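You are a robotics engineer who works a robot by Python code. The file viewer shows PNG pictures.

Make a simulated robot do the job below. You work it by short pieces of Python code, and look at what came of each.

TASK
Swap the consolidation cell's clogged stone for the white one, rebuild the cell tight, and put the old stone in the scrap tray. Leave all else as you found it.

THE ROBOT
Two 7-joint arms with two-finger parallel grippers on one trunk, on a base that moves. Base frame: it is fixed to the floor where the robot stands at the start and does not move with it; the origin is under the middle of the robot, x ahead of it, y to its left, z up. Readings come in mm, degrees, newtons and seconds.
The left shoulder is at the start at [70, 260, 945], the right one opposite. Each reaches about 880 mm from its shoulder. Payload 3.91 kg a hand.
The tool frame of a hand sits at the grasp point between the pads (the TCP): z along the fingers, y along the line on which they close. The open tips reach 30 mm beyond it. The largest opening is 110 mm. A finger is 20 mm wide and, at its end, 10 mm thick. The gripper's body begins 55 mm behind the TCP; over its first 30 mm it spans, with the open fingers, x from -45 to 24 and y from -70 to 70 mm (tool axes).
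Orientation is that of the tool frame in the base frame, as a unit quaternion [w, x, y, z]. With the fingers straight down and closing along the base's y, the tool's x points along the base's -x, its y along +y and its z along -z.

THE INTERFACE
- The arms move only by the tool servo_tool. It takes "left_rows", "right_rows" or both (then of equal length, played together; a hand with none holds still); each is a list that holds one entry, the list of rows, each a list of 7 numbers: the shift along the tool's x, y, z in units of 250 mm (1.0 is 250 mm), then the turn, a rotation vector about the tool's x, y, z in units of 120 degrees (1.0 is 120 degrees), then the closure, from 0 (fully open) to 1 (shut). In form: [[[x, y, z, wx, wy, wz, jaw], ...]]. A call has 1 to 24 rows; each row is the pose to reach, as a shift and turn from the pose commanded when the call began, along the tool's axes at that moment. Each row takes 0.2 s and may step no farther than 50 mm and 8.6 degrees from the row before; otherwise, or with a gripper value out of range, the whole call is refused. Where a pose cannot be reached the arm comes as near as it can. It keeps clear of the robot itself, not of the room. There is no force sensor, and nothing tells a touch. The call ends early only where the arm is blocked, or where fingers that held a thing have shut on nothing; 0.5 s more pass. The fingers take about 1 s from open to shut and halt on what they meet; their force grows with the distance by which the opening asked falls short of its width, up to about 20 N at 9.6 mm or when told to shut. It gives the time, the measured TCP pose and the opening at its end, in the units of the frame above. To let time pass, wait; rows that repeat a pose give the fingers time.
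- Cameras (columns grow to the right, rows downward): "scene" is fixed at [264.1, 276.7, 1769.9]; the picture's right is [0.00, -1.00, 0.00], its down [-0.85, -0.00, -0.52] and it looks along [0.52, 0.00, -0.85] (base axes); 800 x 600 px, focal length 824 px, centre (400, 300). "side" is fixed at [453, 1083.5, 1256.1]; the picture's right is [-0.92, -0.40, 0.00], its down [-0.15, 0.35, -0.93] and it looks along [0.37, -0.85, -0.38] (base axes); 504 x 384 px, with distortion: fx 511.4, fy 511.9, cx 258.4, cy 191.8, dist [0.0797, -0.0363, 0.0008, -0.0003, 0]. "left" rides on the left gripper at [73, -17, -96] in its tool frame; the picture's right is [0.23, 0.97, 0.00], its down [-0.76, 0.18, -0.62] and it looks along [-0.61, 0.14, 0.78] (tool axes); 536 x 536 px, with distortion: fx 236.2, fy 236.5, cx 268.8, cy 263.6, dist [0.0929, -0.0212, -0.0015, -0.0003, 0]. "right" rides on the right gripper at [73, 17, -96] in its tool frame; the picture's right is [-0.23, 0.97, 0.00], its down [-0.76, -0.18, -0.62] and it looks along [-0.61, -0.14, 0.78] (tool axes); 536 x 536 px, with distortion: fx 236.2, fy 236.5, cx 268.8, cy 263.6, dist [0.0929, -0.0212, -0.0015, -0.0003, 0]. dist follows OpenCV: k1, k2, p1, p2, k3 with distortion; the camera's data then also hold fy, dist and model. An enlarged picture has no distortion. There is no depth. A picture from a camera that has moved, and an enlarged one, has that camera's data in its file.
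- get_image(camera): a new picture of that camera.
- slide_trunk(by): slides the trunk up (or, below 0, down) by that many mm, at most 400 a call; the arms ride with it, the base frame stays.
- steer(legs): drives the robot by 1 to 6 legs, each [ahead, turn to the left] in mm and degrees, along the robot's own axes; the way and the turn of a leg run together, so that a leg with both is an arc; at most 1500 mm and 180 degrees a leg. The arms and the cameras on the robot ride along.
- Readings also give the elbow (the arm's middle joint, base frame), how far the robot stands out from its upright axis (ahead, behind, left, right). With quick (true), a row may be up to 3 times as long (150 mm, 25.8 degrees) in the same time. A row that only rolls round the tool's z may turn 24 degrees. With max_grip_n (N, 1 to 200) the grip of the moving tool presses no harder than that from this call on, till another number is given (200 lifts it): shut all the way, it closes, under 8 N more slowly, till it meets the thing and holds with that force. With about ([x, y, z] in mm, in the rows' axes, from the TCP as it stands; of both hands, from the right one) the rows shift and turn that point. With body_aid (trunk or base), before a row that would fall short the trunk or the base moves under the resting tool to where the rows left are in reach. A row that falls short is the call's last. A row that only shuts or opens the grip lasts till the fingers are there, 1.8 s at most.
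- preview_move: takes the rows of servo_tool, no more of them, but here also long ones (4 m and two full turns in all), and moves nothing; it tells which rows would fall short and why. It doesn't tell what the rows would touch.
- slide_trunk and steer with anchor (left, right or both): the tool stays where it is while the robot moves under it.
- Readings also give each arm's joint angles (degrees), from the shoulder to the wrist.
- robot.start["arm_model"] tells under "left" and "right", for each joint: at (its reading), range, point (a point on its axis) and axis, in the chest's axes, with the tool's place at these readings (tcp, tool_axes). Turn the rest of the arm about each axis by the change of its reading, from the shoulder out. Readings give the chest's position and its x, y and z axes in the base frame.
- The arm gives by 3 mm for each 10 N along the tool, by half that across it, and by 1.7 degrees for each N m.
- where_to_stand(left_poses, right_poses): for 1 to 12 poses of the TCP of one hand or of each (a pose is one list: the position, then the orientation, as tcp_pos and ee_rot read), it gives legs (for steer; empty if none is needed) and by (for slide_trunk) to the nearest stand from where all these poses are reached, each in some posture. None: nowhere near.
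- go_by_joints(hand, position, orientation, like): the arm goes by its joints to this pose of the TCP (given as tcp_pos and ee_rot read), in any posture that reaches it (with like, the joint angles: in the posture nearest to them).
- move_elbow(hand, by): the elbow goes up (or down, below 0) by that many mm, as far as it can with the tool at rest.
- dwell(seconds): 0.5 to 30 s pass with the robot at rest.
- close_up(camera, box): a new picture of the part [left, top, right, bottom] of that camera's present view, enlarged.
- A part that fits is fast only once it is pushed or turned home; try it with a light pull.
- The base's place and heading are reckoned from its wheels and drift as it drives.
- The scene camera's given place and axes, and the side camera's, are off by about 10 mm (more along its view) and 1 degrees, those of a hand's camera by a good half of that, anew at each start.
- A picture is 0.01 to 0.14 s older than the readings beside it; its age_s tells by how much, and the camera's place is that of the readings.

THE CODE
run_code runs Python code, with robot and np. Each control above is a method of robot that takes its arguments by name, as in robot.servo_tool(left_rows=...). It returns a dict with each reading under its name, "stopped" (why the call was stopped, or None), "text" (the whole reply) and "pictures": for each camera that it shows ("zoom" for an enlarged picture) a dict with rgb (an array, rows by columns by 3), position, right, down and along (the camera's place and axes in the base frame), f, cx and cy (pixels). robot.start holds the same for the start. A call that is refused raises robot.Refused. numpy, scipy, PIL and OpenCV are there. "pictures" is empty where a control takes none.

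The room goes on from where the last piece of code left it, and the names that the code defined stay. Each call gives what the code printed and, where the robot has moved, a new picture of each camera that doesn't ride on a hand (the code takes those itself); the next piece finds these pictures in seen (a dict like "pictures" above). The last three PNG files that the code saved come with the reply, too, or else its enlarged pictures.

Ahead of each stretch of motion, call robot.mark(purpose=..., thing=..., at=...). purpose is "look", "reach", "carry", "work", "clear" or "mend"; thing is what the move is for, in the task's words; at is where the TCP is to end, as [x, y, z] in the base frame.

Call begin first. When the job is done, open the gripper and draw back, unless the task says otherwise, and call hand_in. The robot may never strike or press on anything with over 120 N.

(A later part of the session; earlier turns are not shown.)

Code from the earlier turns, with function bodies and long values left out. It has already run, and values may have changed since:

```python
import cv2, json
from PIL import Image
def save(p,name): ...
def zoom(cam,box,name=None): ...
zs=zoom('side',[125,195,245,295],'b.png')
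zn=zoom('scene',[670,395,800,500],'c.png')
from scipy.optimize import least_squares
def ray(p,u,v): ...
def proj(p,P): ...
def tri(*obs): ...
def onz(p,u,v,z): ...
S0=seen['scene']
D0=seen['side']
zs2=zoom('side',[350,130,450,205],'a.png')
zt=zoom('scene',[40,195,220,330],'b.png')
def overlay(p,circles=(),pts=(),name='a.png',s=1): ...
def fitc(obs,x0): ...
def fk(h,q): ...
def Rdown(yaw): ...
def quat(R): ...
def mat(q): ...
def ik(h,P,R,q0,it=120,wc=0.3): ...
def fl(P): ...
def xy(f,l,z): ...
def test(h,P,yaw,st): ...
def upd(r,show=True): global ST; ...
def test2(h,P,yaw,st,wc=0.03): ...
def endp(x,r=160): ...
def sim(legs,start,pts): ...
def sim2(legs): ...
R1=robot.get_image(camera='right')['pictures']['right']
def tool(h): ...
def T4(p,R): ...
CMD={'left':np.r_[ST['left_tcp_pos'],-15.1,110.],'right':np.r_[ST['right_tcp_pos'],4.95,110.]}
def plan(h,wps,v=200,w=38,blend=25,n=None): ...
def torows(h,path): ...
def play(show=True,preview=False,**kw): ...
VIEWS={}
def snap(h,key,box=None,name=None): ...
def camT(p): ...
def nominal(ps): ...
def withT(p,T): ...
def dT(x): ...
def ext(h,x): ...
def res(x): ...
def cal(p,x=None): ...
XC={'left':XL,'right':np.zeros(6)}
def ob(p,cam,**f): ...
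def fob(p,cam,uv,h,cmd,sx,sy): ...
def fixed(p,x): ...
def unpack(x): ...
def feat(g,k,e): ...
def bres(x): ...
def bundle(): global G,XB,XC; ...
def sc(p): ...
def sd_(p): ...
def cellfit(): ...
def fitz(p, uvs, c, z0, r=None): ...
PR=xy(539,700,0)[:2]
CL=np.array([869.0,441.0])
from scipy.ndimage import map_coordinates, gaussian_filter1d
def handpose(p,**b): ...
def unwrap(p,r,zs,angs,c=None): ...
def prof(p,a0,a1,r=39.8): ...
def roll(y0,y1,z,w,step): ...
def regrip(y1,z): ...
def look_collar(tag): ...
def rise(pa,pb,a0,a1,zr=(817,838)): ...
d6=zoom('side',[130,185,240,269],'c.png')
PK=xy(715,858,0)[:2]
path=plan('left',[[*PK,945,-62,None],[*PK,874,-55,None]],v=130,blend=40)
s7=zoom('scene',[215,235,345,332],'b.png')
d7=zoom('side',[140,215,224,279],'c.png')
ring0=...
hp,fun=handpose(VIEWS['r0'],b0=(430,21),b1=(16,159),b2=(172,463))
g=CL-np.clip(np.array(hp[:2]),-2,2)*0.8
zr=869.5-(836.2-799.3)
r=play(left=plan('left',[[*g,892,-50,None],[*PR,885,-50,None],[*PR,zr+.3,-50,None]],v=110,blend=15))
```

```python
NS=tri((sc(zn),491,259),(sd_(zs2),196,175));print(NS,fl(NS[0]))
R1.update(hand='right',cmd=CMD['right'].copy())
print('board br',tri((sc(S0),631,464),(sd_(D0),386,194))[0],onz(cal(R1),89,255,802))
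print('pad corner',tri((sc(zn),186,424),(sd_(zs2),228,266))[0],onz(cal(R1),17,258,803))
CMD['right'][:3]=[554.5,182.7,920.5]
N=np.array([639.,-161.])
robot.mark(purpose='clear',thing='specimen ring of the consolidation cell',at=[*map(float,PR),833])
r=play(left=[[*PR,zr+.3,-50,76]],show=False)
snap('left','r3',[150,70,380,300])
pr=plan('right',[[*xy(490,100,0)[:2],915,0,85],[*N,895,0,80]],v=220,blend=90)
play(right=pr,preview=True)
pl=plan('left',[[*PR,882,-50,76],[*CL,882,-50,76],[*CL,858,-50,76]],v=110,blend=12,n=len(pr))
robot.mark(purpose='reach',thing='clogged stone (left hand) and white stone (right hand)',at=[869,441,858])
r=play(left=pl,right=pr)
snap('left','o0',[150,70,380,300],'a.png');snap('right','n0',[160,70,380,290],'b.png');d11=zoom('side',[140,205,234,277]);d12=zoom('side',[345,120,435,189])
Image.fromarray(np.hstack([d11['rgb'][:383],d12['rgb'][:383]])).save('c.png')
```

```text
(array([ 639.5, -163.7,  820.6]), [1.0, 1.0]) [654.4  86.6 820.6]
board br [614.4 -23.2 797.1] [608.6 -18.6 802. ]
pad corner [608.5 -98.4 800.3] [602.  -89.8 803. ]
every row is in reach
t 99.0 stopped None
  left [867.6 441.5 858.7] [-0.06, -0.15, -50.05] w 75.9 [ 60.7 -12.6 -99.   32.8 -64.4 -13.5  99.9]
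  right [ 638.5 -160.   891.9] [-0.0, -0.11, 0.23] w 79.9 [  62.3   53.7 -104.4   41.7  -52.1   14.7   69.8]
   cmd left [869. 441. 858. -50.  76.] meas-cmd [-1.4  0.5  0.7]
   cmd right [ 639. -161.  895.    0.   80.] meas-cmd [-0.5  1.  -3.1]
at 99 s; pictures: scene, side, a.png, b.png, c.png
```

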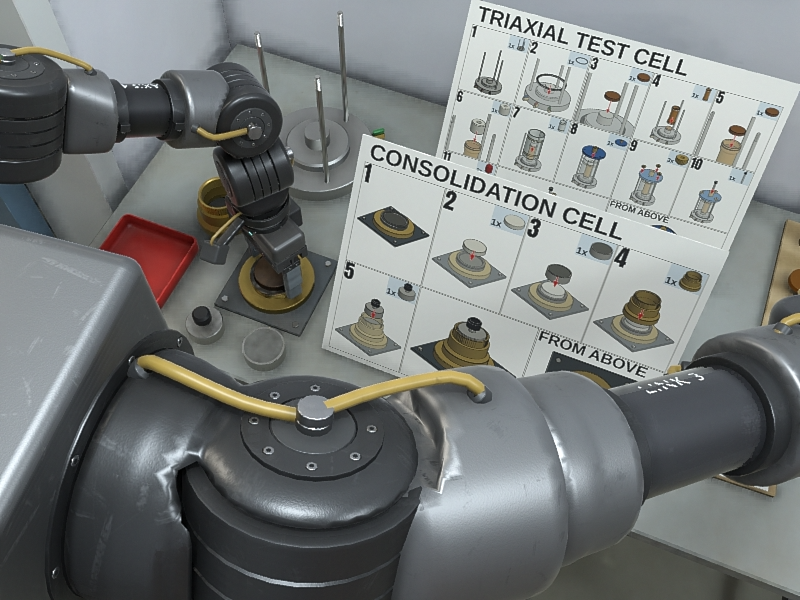

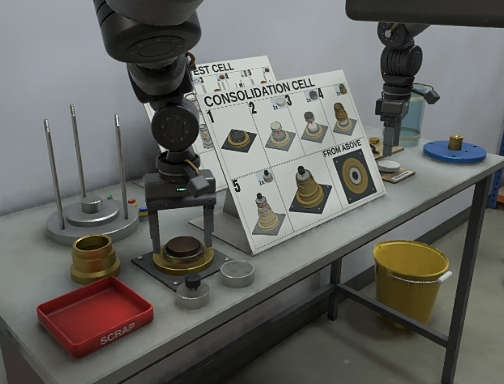

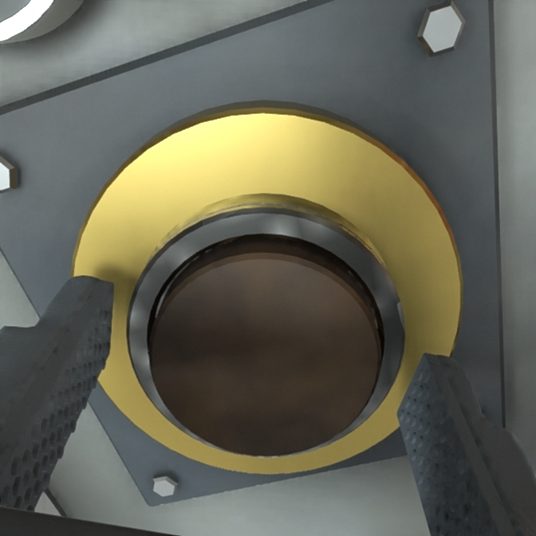

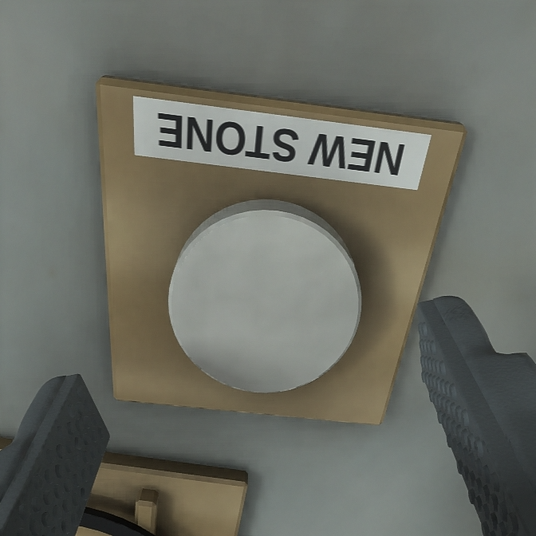

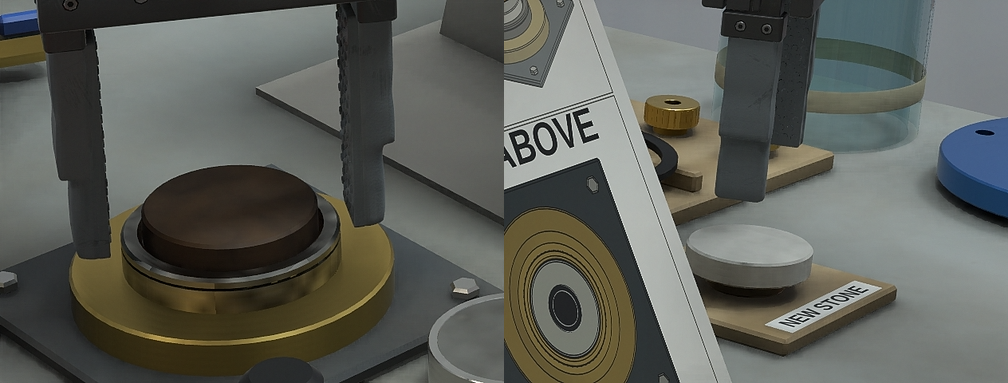

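```python
def edge_fit(p,x0,fix={},angs=None,w=1.2,sign=0,it=3):
    # fit circle (x,y,z,r) to image edges; fix: indices held
    x=np.array(x0,float);g=p['rgb'].astype(float);angs=np.radians(np.arange(0,360,3) if angs is None else angs)
    free=[i for i in range(4) if i not in fix]
    for k in range(it):
        dr=np.linspace(-w,w,61);A,D=np.meshgrid(angs,dr,indexing='ij')
        q=proj(p,np.stack([x[0]+((x[3]+D)*np.cos(A)).ravel(),x[1]+((x[3]+D)*np.sin(A)).ravel(),x[2]+0*A.ravel()],1))
        I=np.stack([map_coordinates(g[...,c],[q[:,1],q[:,0]],order=1).reshape(A.shape) for c in range(3)],-1)
        dI=gaussian_filter1d(I,3,axis=1,order=1);s=np.linalg.norm(dI,axis=2) if sign==0 else sign*dI.sum(2)
        uv=q.reshape(*A.shape,2)[np.arange(len(angs)),s.argmax(1)]
        rays=[ray(p,*a) for a in uv];o=rays[0][0];d=np.array([a[1] for a in rays])
        def res(y):
            xx=x.copy();xx[free]=y;P=o+d*((xx[2]-o[2])/d[:,2])[:,None];return np.hypot(P[:,0]-xx[0],P[:,1]-xx[1])-xx[3]
        s_=least_squares(res,x[free],loss='cauchy',f_scale=.15);x[free]=s_.x
    return np.round(x,2),round(float(np.median(np.abs(s_.fun))),2)
Lf=robot.get_image(camera='left')['pictures']['left']
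Lt=withT(Lf,ext('left',XC['left']))
sl=[(49,309),(164,323),(380,355),(459,369)];sr=[(52,374),(131,363),(341,334),(448,324)]
scr=[]
for uv in sl:
    o,d=ray(Lt,*uv);scr.append(o+d*(22-o[0])/d[0])
print(np.array(scr))
n0=VIEWS['n0'];fx,fy=10+G[6],G[7]
fo=[(n0,(79,374),(fx,-40-fy,30)),(n0,(109,436),(-fx,-40-fy,30)),(n0,(419,303),(fx,40+fy,30)),(R1,(168,232),(fx,-55-fy,30)),(R1,(184,258),(-fx,-55-fy,30)),(R1,(359,192),(fx,55+fy,30))]+[(R1,uv,P) for uv,P in zip(sr,scr)]
def res(x):
    return np.r_[np.concatenate([(proj(withT(p,ext('right',x)),P)[0]-uv)/p['f']/(0.002 if p is n0 else 0.004) for p,uv,P in fo]),x[:3]/4,x[3:]/0.5]
s=least_squares(res,np.zeros(6));print(np.round(s.x,2).tolist(),s.fun);XC['right']=s.x
print('left pose',handpose(VIEWS['o0'],b0=(441,28),b2=(163,487)))
old=fitc([(cal(VIEWS['o0']),[(149,350),(381,355),(265,456),(265,253),(190,428),(345,425)])],[869,441,835.5,28]);print(old)
def fitr(p,uvs,x0,fix):
    x=np.array(x0,float);free=[i for i in range(4) if i not in fix]
    def res(y):
        xx=x.copy();xx[free]=y;P=np.array([onz(p,*uv,xx[2]) for uv in uvs]);return np.hypot(P[:,0]-xx[0],P[:,1]-xx[1])-xx[3]
    s=least_squares(res,x[free]);x[free]=s.x;return np.round(x,2).tolist(),s.fun
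print('old',fitr(cal(VIEWS['o0']),[(149,350),(381,355),(265,456),(265,253)],[869,441,835.5,28],{2}))
print('new',fitr(cal(n0),[(168,299),(361,300),(265,392),(265,210)],[639,-161,820,28.3],{3}))
print('new bottom',fitr(cal(n0),[(265,199)],[*fitr(cal(n0),[(168,299),(361,300),(265,392),(265,210)],[639,-161,820,28.3],{3})[0][:2],810,28.3],{0,1,3}))
D=sd_(d12);print('side',onz(D,750-504,241,822),proj(D,[CMD['right'][:3]+Rdown(0)@[0,50,30]]))
zoom('side',[372,150,412,180],'a.png')
```

```text
[[ 22.  -48.2 -63.5]
 [ 22.  -26.6 -63.5]
 [ 22.   26.1 -63.6]
 [ 22.   47.6 -63.8]]
[-0.53, 2.97, -2.82, 0.46, -0.34, -0.12] [-0.9  0.6 -0.4  0.3 -0.8  0.4  1.5 -0.1 -0.1 -1.5  0.9 -0.2  0.7  0.3 -0.5 -0.6 -0.4  0.3  0.8 -0.3 -0.1  0.7 -0.7  0.9 -0.7 -0.2]
left pose ([0.88, 0.02, -0.5, 0.06], array([ 0., -0.,  0.,  0.]))
(array([867.3, 441.8, 837.6,  27.5]), np.float64(1.12))
old ([868.6, 440.9, 835.5, 28.24], array([ 0.,  0., -0., -0.]))
new ([639.5, -157.83, 827.86, 28.3], array([ 0.1,  0.1, -0. , -0.1]))
new bottom ([639.5, -157.83, 817.61, 28.3], array([0.]))
side [ 639.1 -165.3  822. ] [[231.  186.1]]
at 99 s; pictures: a.png
```

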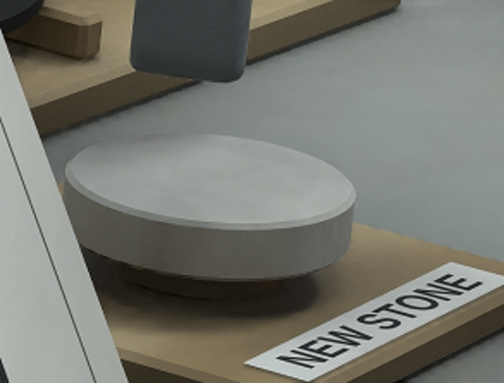

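```python
N=np.array([639.5,-157.8]);g=CL-[0.6,0]
pr=plan('right',[[*N,870,0,78],[*N,850.5,0,76]],v=70,blend=8)
pl=[[*g,858.4,-50,70],[*g,858.4,-50,64],[*g,858.4,-50,57],[*g,858.4,-50,48]]
robot.mark(purpose='reach',thing='clogged stone (left hand) and white stone (right hand)',at=[639.5,-157.8,850.5])
r=play(left=pl,right=pr)
snap('left','o1',[150,70,380,300],'a.png');snap('right','n1',[160,90,380,310],'b.png');zoom('side',[365,143,419,184],'c.png');
```

```text
t 100.6 stopped None
  left [867.4 441.4 857.3] [-0.06, -0.15, -50.05] w 69.6 [ 60.7 -12.3 -98.9  33.6 -64.6 -13.8 100.2]
  right [ 639.7 -158.1  849.8] [0.11, -0.23, 0.23] w 77.0 [  56.6   45.4 -107.5   26.4  -47.4   22.9   68.3]
   cmd left [868.4 441.  858.4 -50.   48. ] meas-cmd [-1.   0.4 -1.1]
   cmd right [ 639.5 -157.8  850.5    0.    76. ] meas-cmd [ 0.2 -0.3 -0.7]
at 101 s; pictures: scene, side, a.png, b.png, c.png
```

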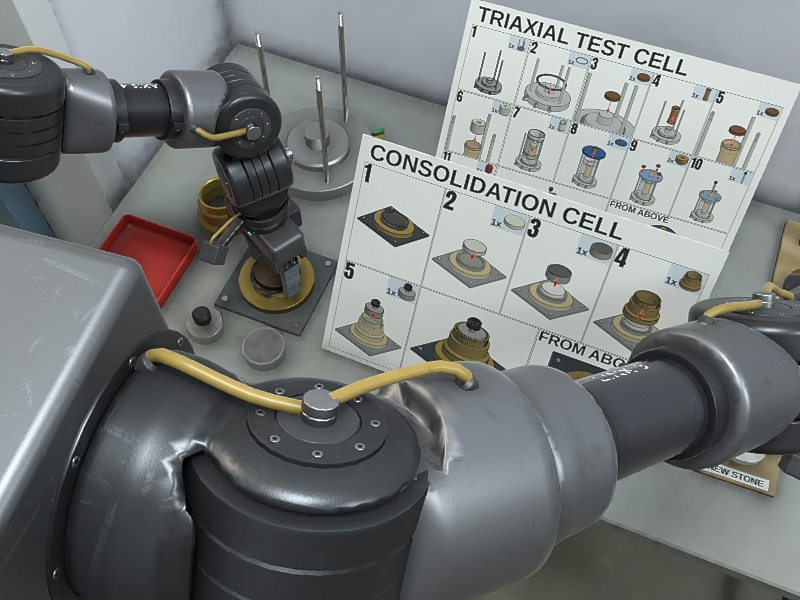

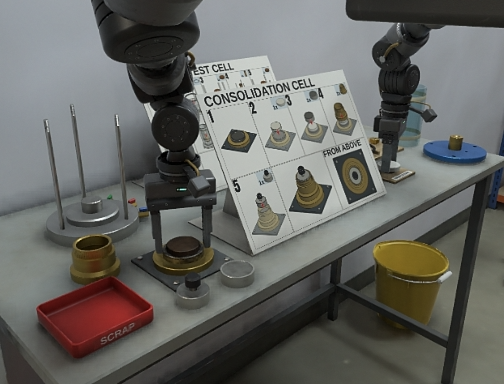

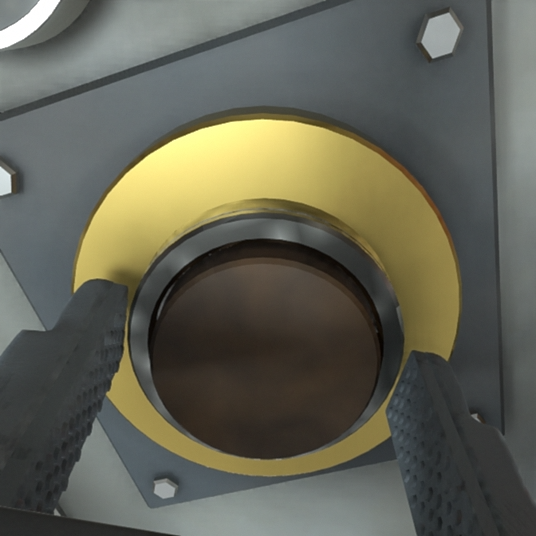

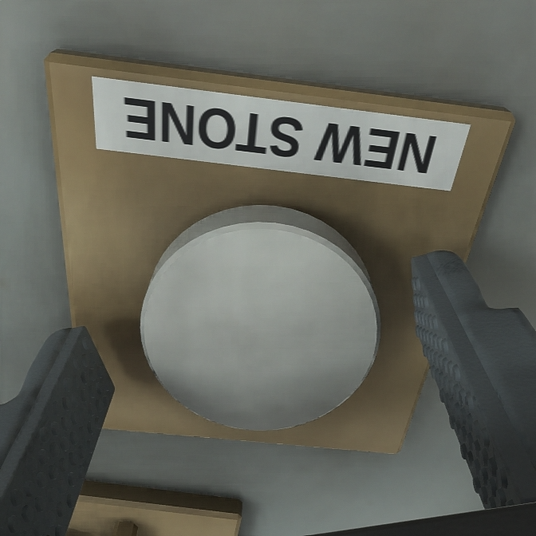

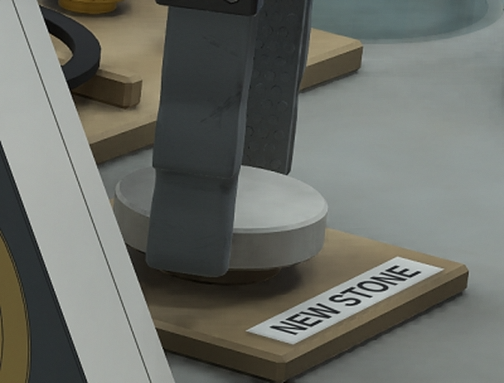

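```python
print('left pose',handpose(VIEWS['o1'],b0=(439,34),b2=(164,489)))
print('old',fitr(cal(VIEWS['o1']),[(150,352),(379,357),(265,459),(265,257)],[869,441,835.5,28.24],{3}))
nn=fitr(cal(VIEWS['n1']),[(140,322),(380,325),(262,430),(262,222)],[639,-161,820,28.3],{3});print('new',nn)
print('new bottom',fitr(cal(VIEWS['n1']),[(262,205)],[*nn[0][:2],810,28.3],{0,1,3}))
d13=zoom('side',[140,215,224,279],'a.png')
c=CMD['left'];print(proj(sd_(d13),[c[:3]+Rdown(-50)@[9.7,36.2,30],c[:3]+Rdown(-50)@[9.7,-36.2,30]]))
```

```text
left pose ([0.58, 0.69, -0.63, -0.08], array([-0.,  0., -0., -0.]))
old ([868.83, 440.11, 835.66, 28.24], array([-0.2, -0.2,  0.1,  0.2]))
new ([639.56, -155.32, 826.14, 28.3], array([ 0.,  0., -0., -0.]))
new bottom ([639.56, -155.32, 816.08, 28.3], array([-0.]))
[[136.9 225.9]
 [390.  194.2]]
at 101 s; pictures: a.png
```

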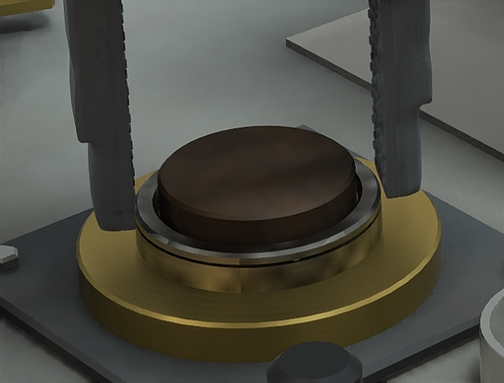

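```python
N=np.array([639.5,-155.5]);g=np.array([868.7,440.5])
robot.mark(purpose='mend',thing='clogged stone',at=[868.7,440.5,861])
r=play(left=[[*g,858.4,-50,76]],show=False)
r=play(left=[[*g,861.0,-50,76]],right=[[*N,850.3,0,70]])
robot.mark(purpose='reach',thing='clogged stone (left hand) and white stone (right hand)',at=[868.7,440.5,861])
r=play(left=[[*g,861.0,-50,47]],right=[[*N,850.3,0,47]])
snap('left','o2',[150,70,380,300],'a.png');snap('right','n2',[160,90,380,310],'b.png');d13=zoom('side',[140,215,224,279],'c.png')
```

```text
t 102.1 stopped None
  left [868.1 441.1 860.2] [-0.06, -0.15, -50.05] w 76.4 [ 60.9 -12.4 -98.7  33.6 -64.8 -13.8 100.3]
  right [ 640.6 -156.1  849.7] [0.11, -0.11, -0.11] w 70.0 [  56.6   45.9 -106.5   27.6  -47.6   21.7   68.7]
   cmd left [868.7 440.5 861.  -50.   76. ] meas-cmd [-0.6  0.6 -0.8]
   cmd right [ 639.5 -155.5  850.3    0.    70. ] meas-cmd [ 1.1 -0.6 -0.6]
t 102.9 stopped None
  left [867.2 438.9 860.5] [0.05, -0.1, -50.05] w 54.7 [ 60.9 -12.4 -98.7  33.7 -64.9 -14.  100.4]
  right [ 641.3 -156.2  850.2] [0.11, -0.11, -0.11] w 55.0 [  56.6   45.9 -106.6   27.5  -47.7   21.8   68.6]
   cmd left [868.7 440.5 861.  -50.   47. ] meas-cmd [-1.5 -1.6 -0.5]
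   cmd right [ 639.5 -155.5  850.3    0.    47. ] meas-cmd [ 1.8 -0.7 -0.1]
at 103 s; pictures: scene, side, a.png, b.png, c.png
```

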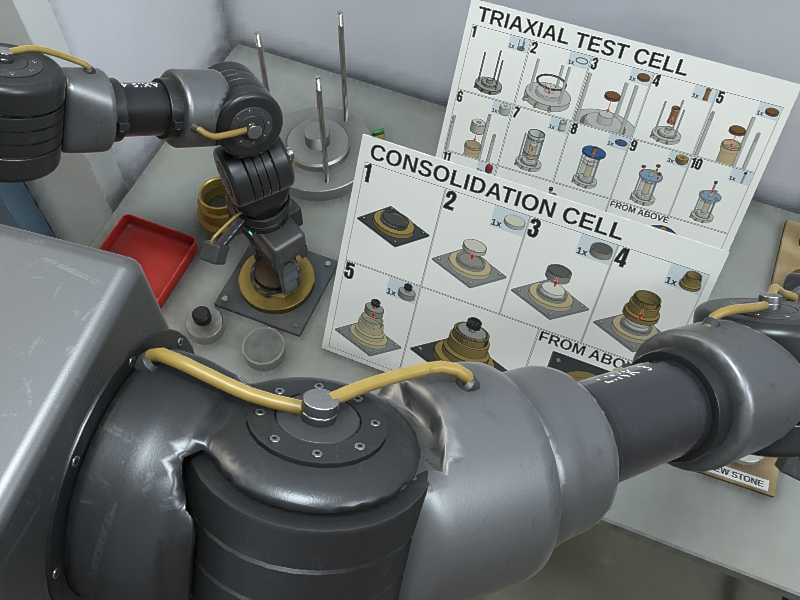

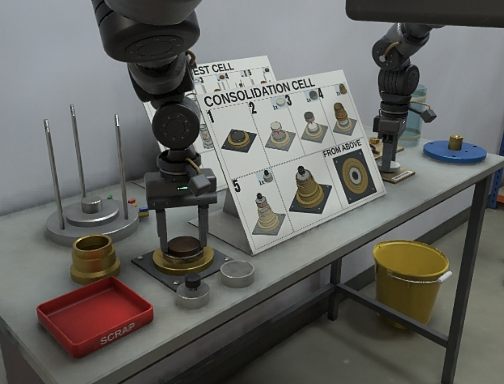

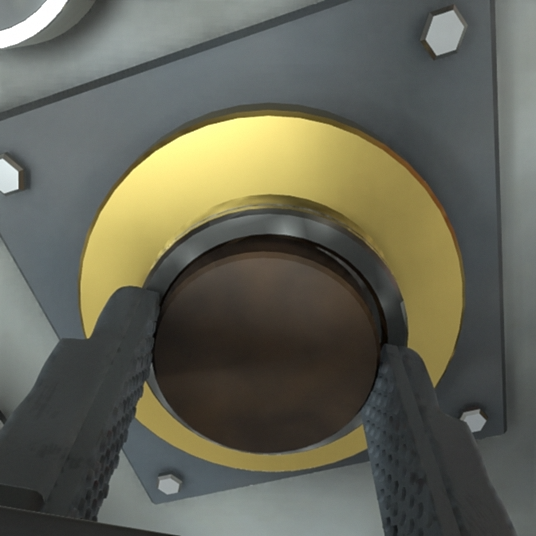

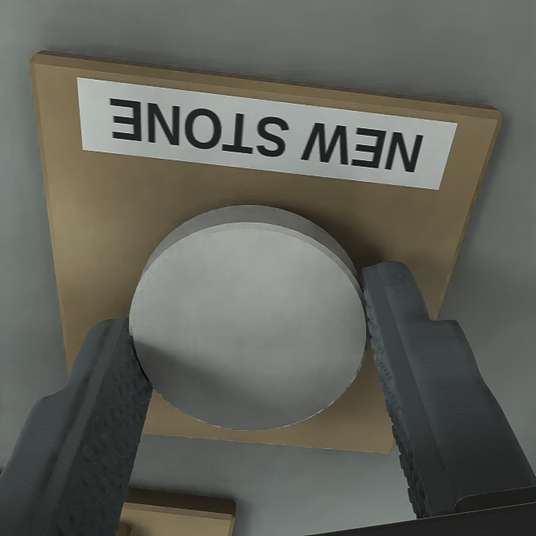

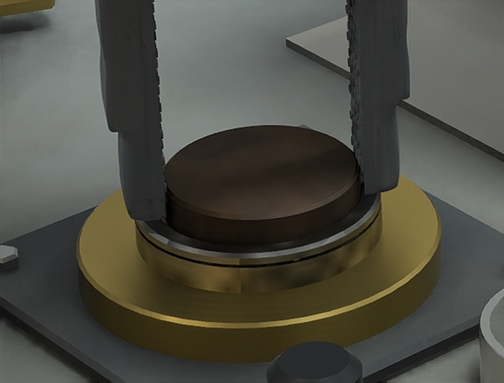

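```python
cs=[onz(sc(zt),*uv,823) for uv in [(186,358),(385,85),(695,190),(510,485)]];print([fl(c) for c in cs]);PT=np.mean(cs,0)[:2];print(fl([*PT,0]))
pl=plan('left',[[*g,886,-50,None],[*PT,886,-50,None],[*PT,839,-50,None]],v=130,blend=18)
pr=plan('right',[[*N,890,0,None],[*xy(520,110,0)[:2],895,4,None],[*xy(520,430,0)[:2],895,12,None]],v=190,blend=30)
n=max(len(pl),len(pr))
play(right=pr,preview=True)
robot.mark(purpose='carry',thing='clogged stone to the scrap tray (left hand), white stone (right hand)',at=[*map(float,PT),839])
r=play(left=pl,right=pr)
snap('left','o3',None,'a.png');snap('right','n3',[160,90,380,310],'b.png');zoom('side',[20,240,180,362],'c.png');s11=zoom('scene',[215,235,345,332]);d14=zoom('side',[140,215,224,279])
```

```text
[array([535.1, 976.5, 823. ]), array([649.1, 977.5, 823. ]), array([652.5, 865. , 823. ]), array([535.1, 861.2, 823. ])]
[593. 920.   0.]
every row is in reach
t 106.2 stopped None
  left [892.7 631.5 838.8] [0.1, 0.05, -50.05] w 54.7 [ 59.1  19.  -98.4  68.3 -61.3 -20.1 101.4]
  right [641.8 204.6 895.6] [0.0, 0.0, 11.71] w 55.0 [ 58.3  45.3 -99.9 108.1 -64.1 -30.8 120.7]
   cmd left [893.3 632.5 839.  -50.   47. ] meas-cmd [-0.6 -1.  -0.2]
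   cmd right [642.9 205.  895.   12.   47. ] meas-cmd [-1.1 -0.4  0.6]
at 106 s; pictures: scene, side, a.png, b.png, c.png
```

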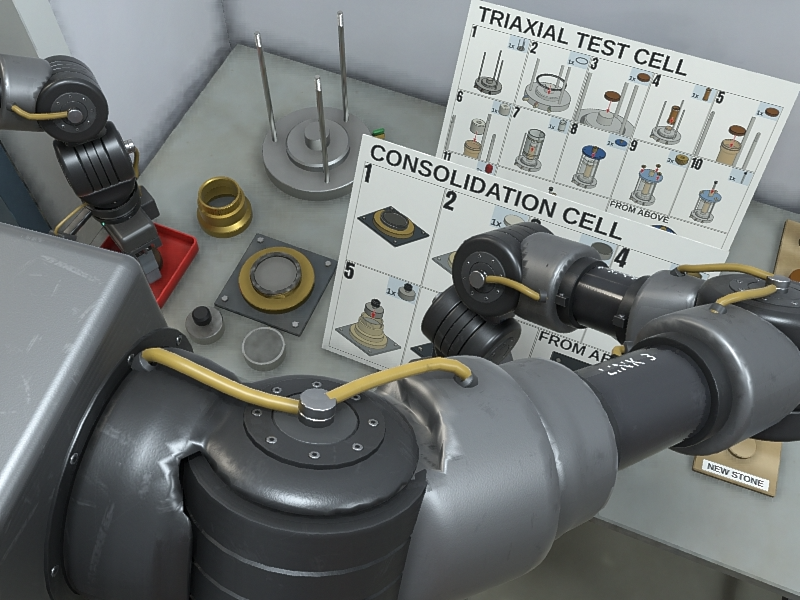

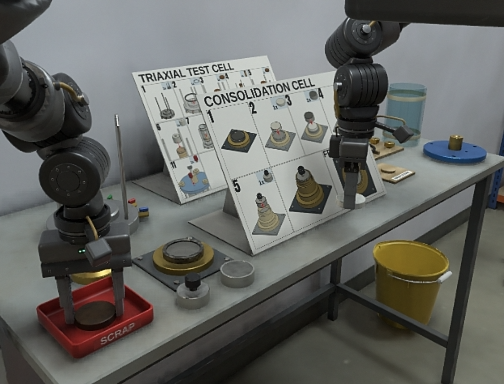

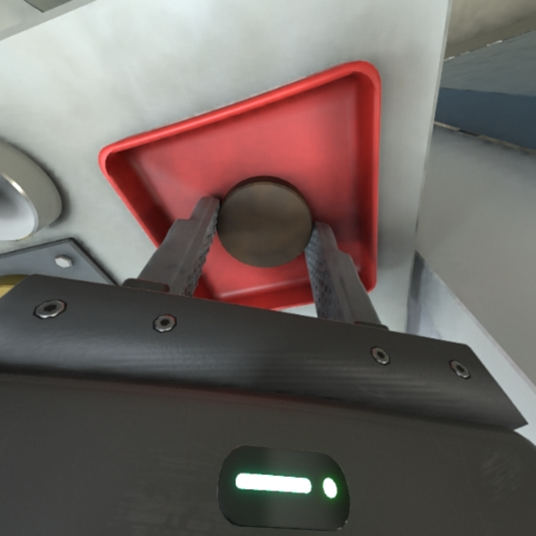

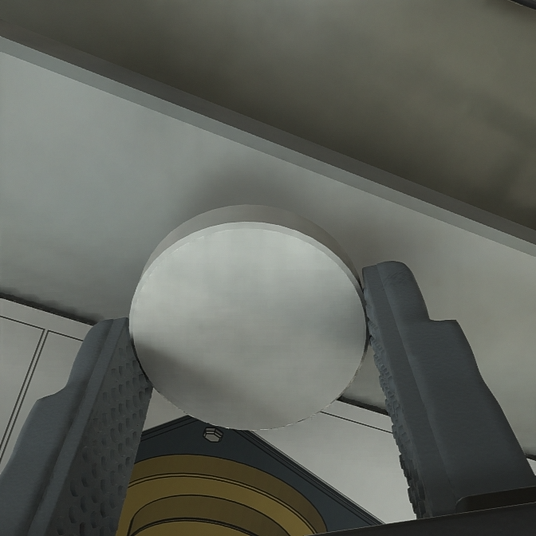

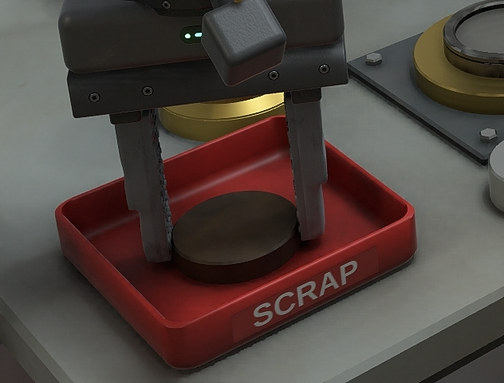

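```python
Image.fromarray(np.hstack([cv2.resize(s11['rgb'],(511,383)),d14['rgb'][:383]])).save('c.png')
W=xy(520,940,0)[:2]
robot.mark(purpose='clear',thing='clogged stone',at=[*map(float,W),885])
r=play(left=[[*PT,839,-50,70]],show=False)
pl=plan('left',[[*PT,885,-50,70],[*W,885,-50,76]],v=130,blend=18)
pr=plan('right',[[*xy(530,730,0)[:2],895,16,None],[*CL,890,12,None],[*CL,872,12,None]],v=150,blend=35)
play(right=pr,preview=True)
robot.mark(purpose='carry',thing='white stone',at=[869,441,872])
r=play(left=pl,right=pr)
snap('right','n4',[130,60,380,310],'a.png');d15=zoom('side',[140,210,224,274],'b.png')
```

```text
every row is in reach
t 110.1 stopped None
  left [833.  678.5 884.1] [-0.1, -0.05, -50.05] w 75.9 [ 59.8  30.2 -97.3  94.2 -68.3 -27.3 115.5]
  right [870.2 441.7 873.7] [0.08, -0.35, 12.17] w 55.0 [  64.7   -8.2 -105.2   44.4  -63.8   -9.8  116.4]
   cmd left [833.1 678.2 885.  -50.   76. ] meas-cmd [-0.1  0.3 -0.9]
   cmd right [869. 441. 872.  12.  47.] meas-cmd [1.2 0.7 1.7]
at 110 s; pictures: scene, side, c.png, a.png, b.png
```

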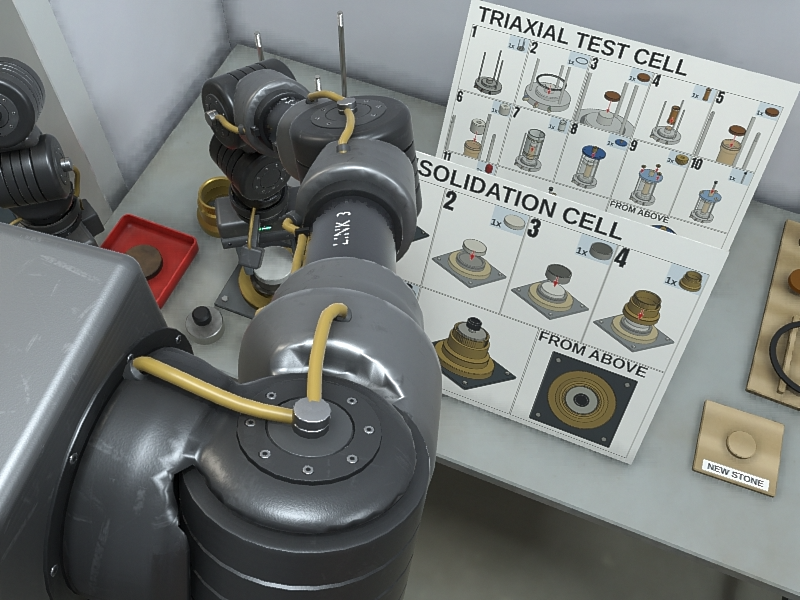

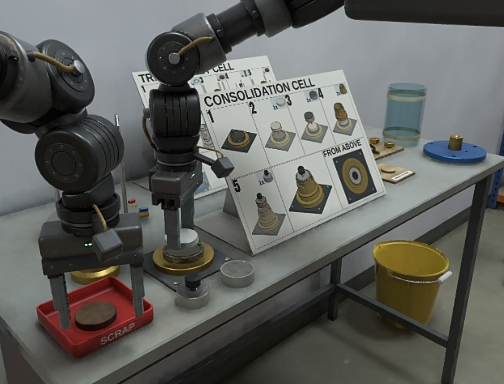

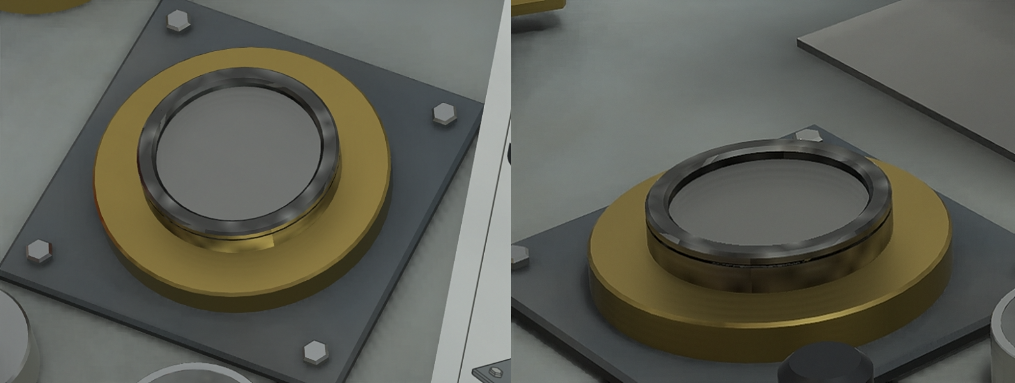

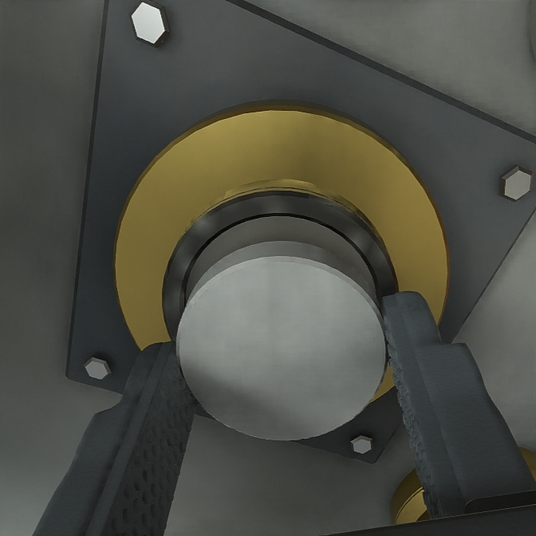

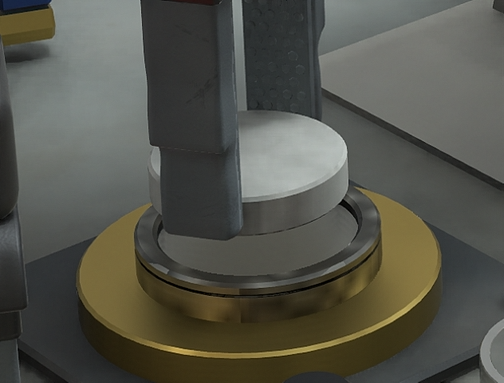

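```python
def pnp(p,**b):
    q=cal(p)
    def res(x): return np.r_[np.concatenate([proj(fixed(q,x),feat(G,k,None))[0]-uv for k,uv in b.items()])/.5,x[:3]/4,x[3:]/.6]
    s=least_squares(res,np.zeros(6));print('pnp',np.round(s.x,2).tolist(),s.fun[:-6]*.5);return fixed(q,s.x)
Q=pnp(VIEWS['n4'],b1=(148,23),b0=(517,183),b2=(96,369),b3=(361,445))
print('stone',fitr(Q,[(177,343),(386,348),(281,256),(282,439)],[869,441,846,28.3],{3}))
print('stone side+hand',fitc([(Q,[(177,343),(386,348),(281,256),(282,439)]),(sd_(d15),[(148,158),(348,157),(255,202)])],[869,441,846,28.3]))
print('seat',fitr(sc(s11),[(238,237),(509,235),(373,122),(375,345)],[869,441,827,29],{2}))
print('side bottom',fitz(sd_(d15),[(255,235)],CL,836,28.3))
```

```text
pnp [2.31, 0.1, 1.76, 0.37, -0.16, 0.21] [-0.2 -0.7 -0.6  0.7  0.5  0.1  0.7  0. ]
stone ([871.72, 441.81, 848.18, 28.3], array([-0.1, -0.1,  0.1,  0.1]))
stone side+hand (array([870.5, 441.9, 850.3,  28. ]), np.float64(1.17))
seat ([869.92, 441.12, 827.0, 29.99], array([ 0.2,  0.2, -0.2, -0.2]))
side bottom (array([840.3]), array([-0.1]))
at 110 s; pictures: none, as the robot has not moved
```

```python
gr=CL-[2.2,0.7]
robot.mark(purpose='carry',thing='white stone',at=[*map(float,gr),858])
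r=play(right=[[*gr,869,12,47],[*gr,866,12,47],[*gr,863.5,12,47]])
snap('right','n5',[130,60,380,310],'a.png');d16=zoom('side',[140,215,224,279],'b.png')
```

```text
t 111.0 stopped None
  left [833.  678.6 884. ] [-0.1, -0.05, -50.05] w 75.9 [ 59.8  30.2 -97.3  94.2 -68.3 -27.2 115.5]
  right [867.2 439.5 864.5] [0.08, -0.35, 12.06] w 55.0 [  63.7   -8.2 -105.6   43.5  -62.9   -9.9  115.7]
   cmd right [866.8 440.3 863.5  12.   47. ] meas-cmd [ 0.4 -0.8  1. ]
at 111 s; pictures: scene, side, a.png, b.png
```

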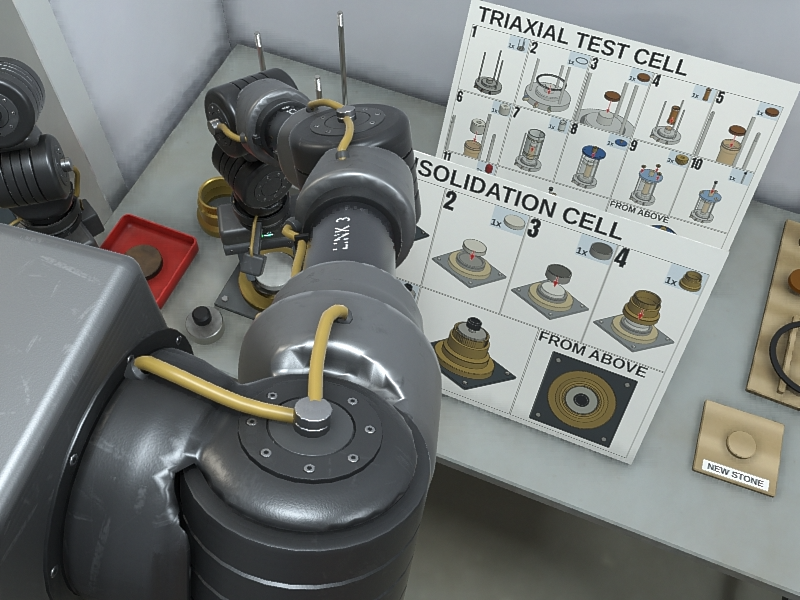

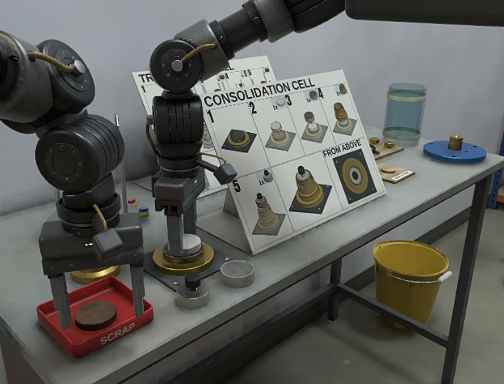

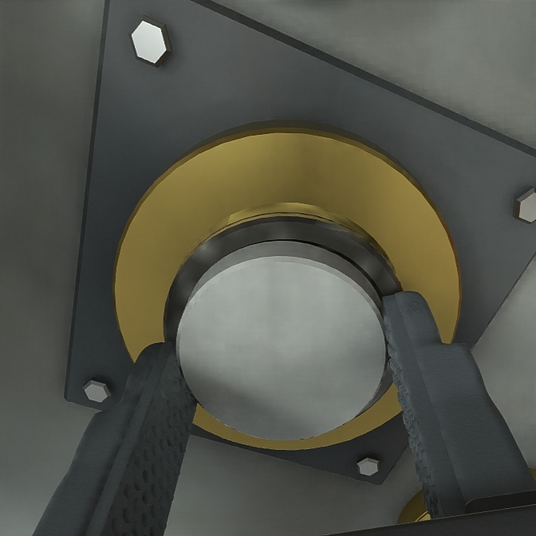

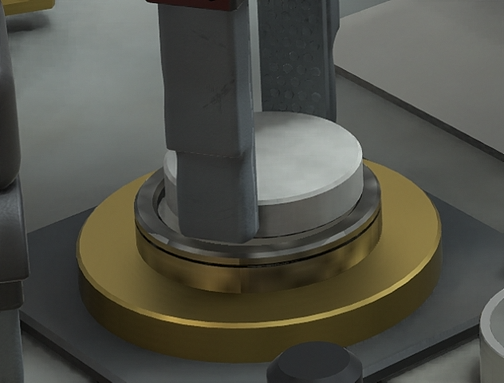

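```python
Q=pnp(VIEWS['n5'],b1=(149,41),b0=(531,205),b2=(95,392),b3=(368,468))
print('stone',fitr(Q,[(177,343),(386,348),(281,256),(282,439)],[869,441,846,28.3],{3}))
print('base',fitr(Q,[(115,285),(460,285),(283,128),(285,449)],[869,441,816,52],{}))
print('stone side+hand',fitc([(Q,[(177,343),(386,348),(281,256),(282,439)]),(sd_(d16),[(163,160),(363,160),(268,204)])],[869,441,840,28.3]))
print('side bottom',fitz(sd_(d16),[(265,237)],CL,830,28.3),proj(sd_(d16),[[*G[:2],826.2],[*G[:2],840]]))
```

```text
pnp [2.29, -0.8, 0.92, 0.34, 0.24, 0.19] [-0.1 -0.2 -0.1  0.2  0.3  0.1  0.  -0. ]
stone ([868.77, 440.11, 838.08, 28.3], array([-0.1, -0.1,  0.1,  0.1]))
base ([795.09, 445.21, 960.31, 0.0], array([-0., -0.,  0.,  0.]))
stone side+hand (array([867.5, 440.1, 840. ,  28. ]), np.float64(1.52))
side bottom (array([829.9]), array([-0.1])) [[258.5 200.2]
 [256.  158. ]]
at 111 s; pictures: none, as the robot has not moved
```

```python
gr=gr+[1.2,0.7]
robot.mark(purpose='carry',thing='white stone',at=[*map(float,gr),857.5])
r=play(right=[[*gr,862.5,12,47],[*gr,860,12,47],[*gr,857.5,12,47]])
snap('right','n6',[130,60,380,310],'a.png');d17=zoom('side',[140,215,224,279],'b.png')
```

```text
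t 111.9 stopped None
  left [832.8 678.5 884.3] [-0.1, -0.05, -50.05] w 75.9 [ 59.8  30.2 -97.3  94.2 -68.2 -27.2 115.5]
  right [868.5 441.5 861. ] [0.08, -0.35, 12.17] w 55.0 [  63.2   -9.1 -106.    41.3  -62.3   -9.4  114.6]
   cmd right [868.  441.  857.5  12.   47. ] meas-cmd [0.5 0.5 3.5]
at 112 s; pictures: scene, side, a.png, b.png
```

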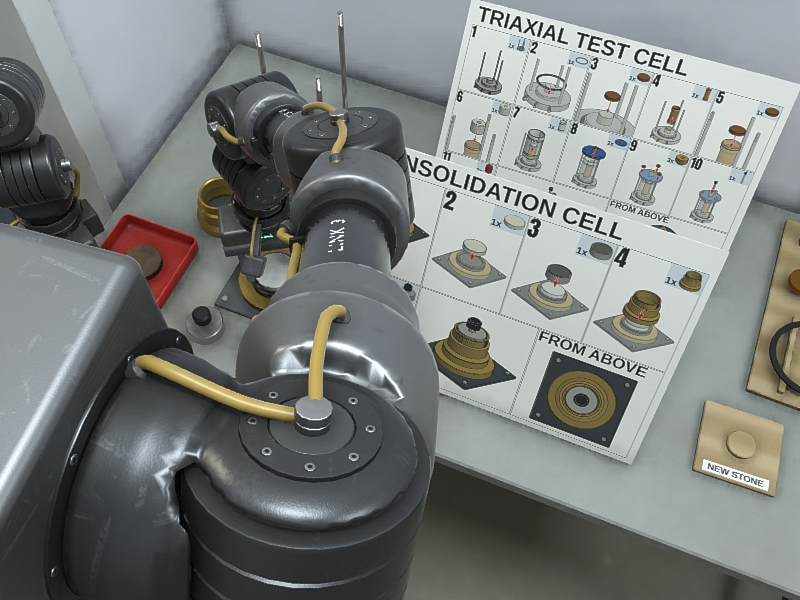

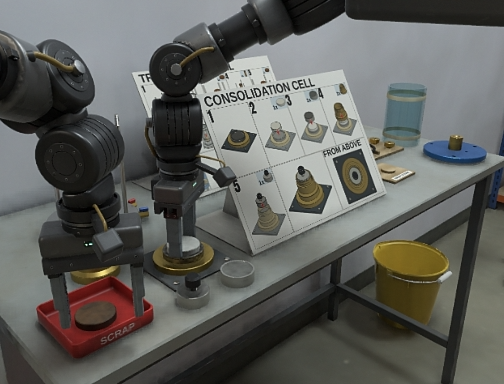

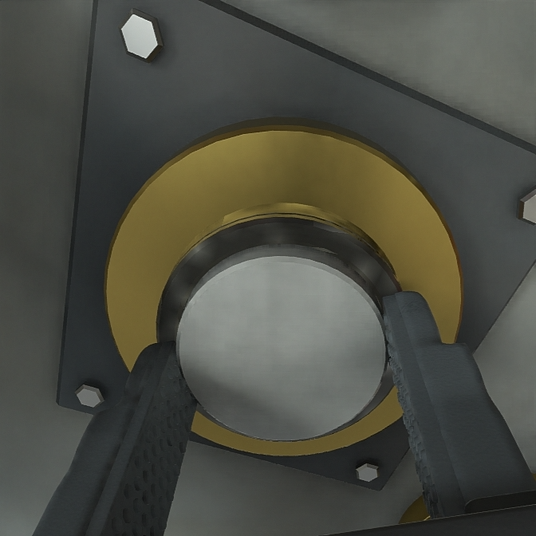

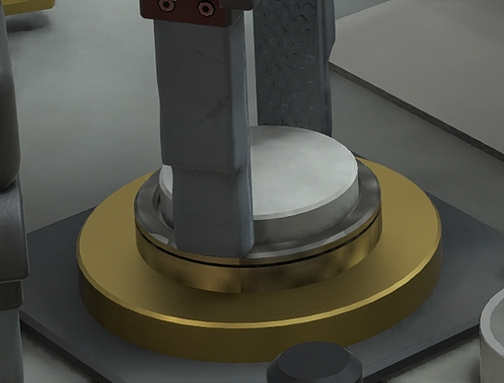

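```python
RH=xy(465,400,0)[:2]
robot.mark(purpose='clear',thing='white stone',at=[*map(float,RH),915])
r=play(right=[[*gr,858.2,12,74]],show=False)
pr=plan('right',[[*gr,898,12,74],[*xy(520,735,0)[:2],902,16,74],[*RH,915,8,74]],v=200,blend=20)
r=play(right=pr[:7],show=False) if False else None
pl=plan('left',[[*PR,885,-50,76],[*PR,833.3,-50,76]],v=150,blend=25)
pl=np.vstack([[CMD['left']]*5,pl])
r=play(left=pl,right=pr)
snap('left','r4',[150,70,380,300],'a.png');d18=zoom('side',[140,215,224,279],'b.png')
print('ring before release',fitr(cal(VIEWS['r2']),[(143,375),(386,378),(265,274),(265,481)],[*PR,820,28.3],{3}))
```

```text
t 116.3 stopped None
  left [761.7 447.4 834.5] [-0.15, 0.06, -50.05] w 75.9 [  56.1   -7.6 -103.5   59.3  -64.8  -24.2  120.6]
  right [578.8 197.1 917.5] [0.11, -0.01, 8.15] w 73.9 [  61.3   51.7 -108.2  120.8  -61.1  -35.4  129.3]
   cmd left [761.2 448.4 833.3 -50.   76. ] meas-cmd [ 0.5 -1.   1.2]
   cmd right [580.6 197.7 915.    8.   74. ] meas-cmd [-1.8 -0.6  2.5]
ring before release ([761.85, 447.6, 819.14, 28.3], array([-0., -0.,  0.,  0.]))
at 116 s; pictures: scene, side, a.png, b.png
```

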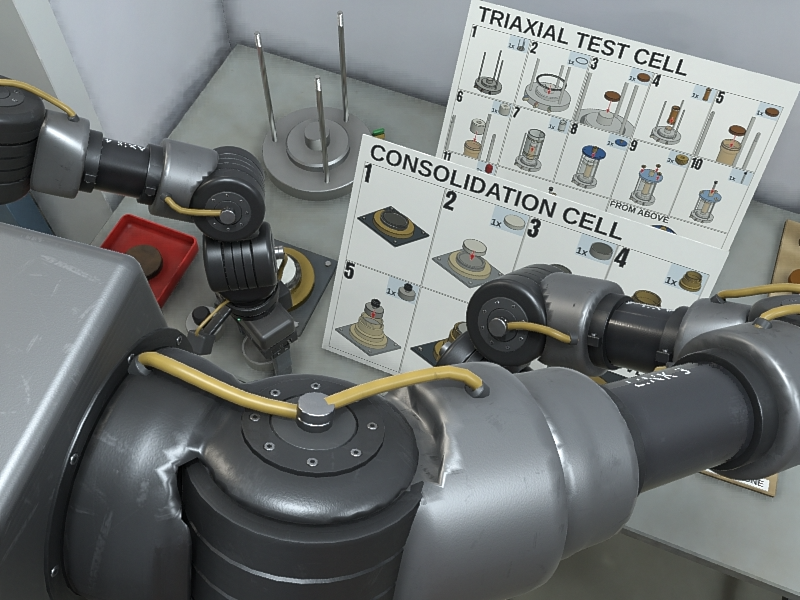

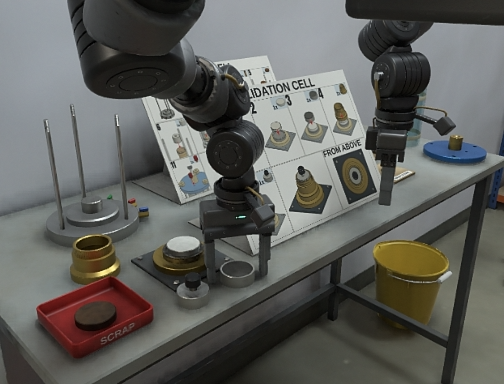

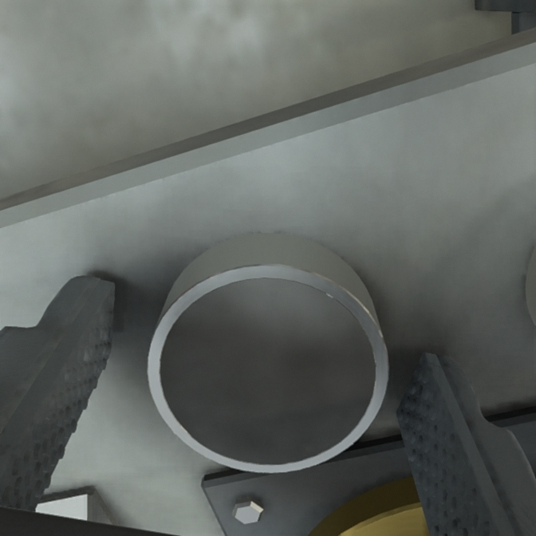

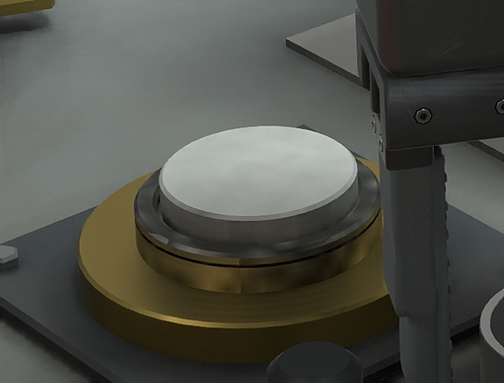

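```python
rg=fitr(cal(VIEWS['r4']),[(147,368),(389,368),(268,264),(268,473)],[*PR,820,28.3],{3});print(rg)
gp=np.array(rg[0][:2])
robot.mark(purpose='reach',thing='specimen ring of the consolidation cell',at=[*map(float,gp),833])
r=play(left=[[*gp,833,-50,68],[*gp,833,-50,49]])
assert 53<r['left_gripper_width']<59
robot.mark(purpose='carry',thing='specimen ring of the consolidation cell',at=[869,441,870])
g=np.array([868.7,441.2])
r=play(left=plan('left',[[*gp,886,-50,None],[*g,888,-50,None],[*g,873,-50,None]],v=110,blend=12))
snap('left','r5',[150,70,380,300],'a.png');s12=zoom('scene',[215,235,345,332],'b.png');d19=zoom('side',[140,215,224,279],'c.png')
```

```text
([761.18, 449.09, 817.91, 28.3], array([-0.1, -0.1,  0.1,  0.1]))
t 117.2 stopped None
  left [761.6 449.3 835. ] [-0.05, 0.1, -50.05] w 55.0 [  56.1   -7.5 -103.5   59.5  -64.9  -24.3  120.6]
  right [579.1 197.6 917.6] [0.11, -0.01, 8.14] w 73.9 [  61.3   51.7 -108.2  120.8  -61.1  -35.4  129.3]
   cmd left [761.2 449.1 833.  -50.   49. ] meas-cmd [0.4 0.2 2. ]
t 119.5 stopped None
  left [867.  439.7 872.8] [-0.15, 0.06, -50.05] w 55.0 [  62.9  -11.4 -100.9   37.8  -65.7  -12.   104.2]
  right [579.1 197.6 917.7] [0.11, -0.01, 8.15] w 73.9 [  61.3   51.7 -108.2  120.8  -61.2  -35.4  129.3]
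   cmd left [868.7 441.2 873.  -50.   49. ] meas-cmd [-1.7 -1.5 -0.2]
at 119 s; pictures: scene, side, a.png, b.png, c.png
```

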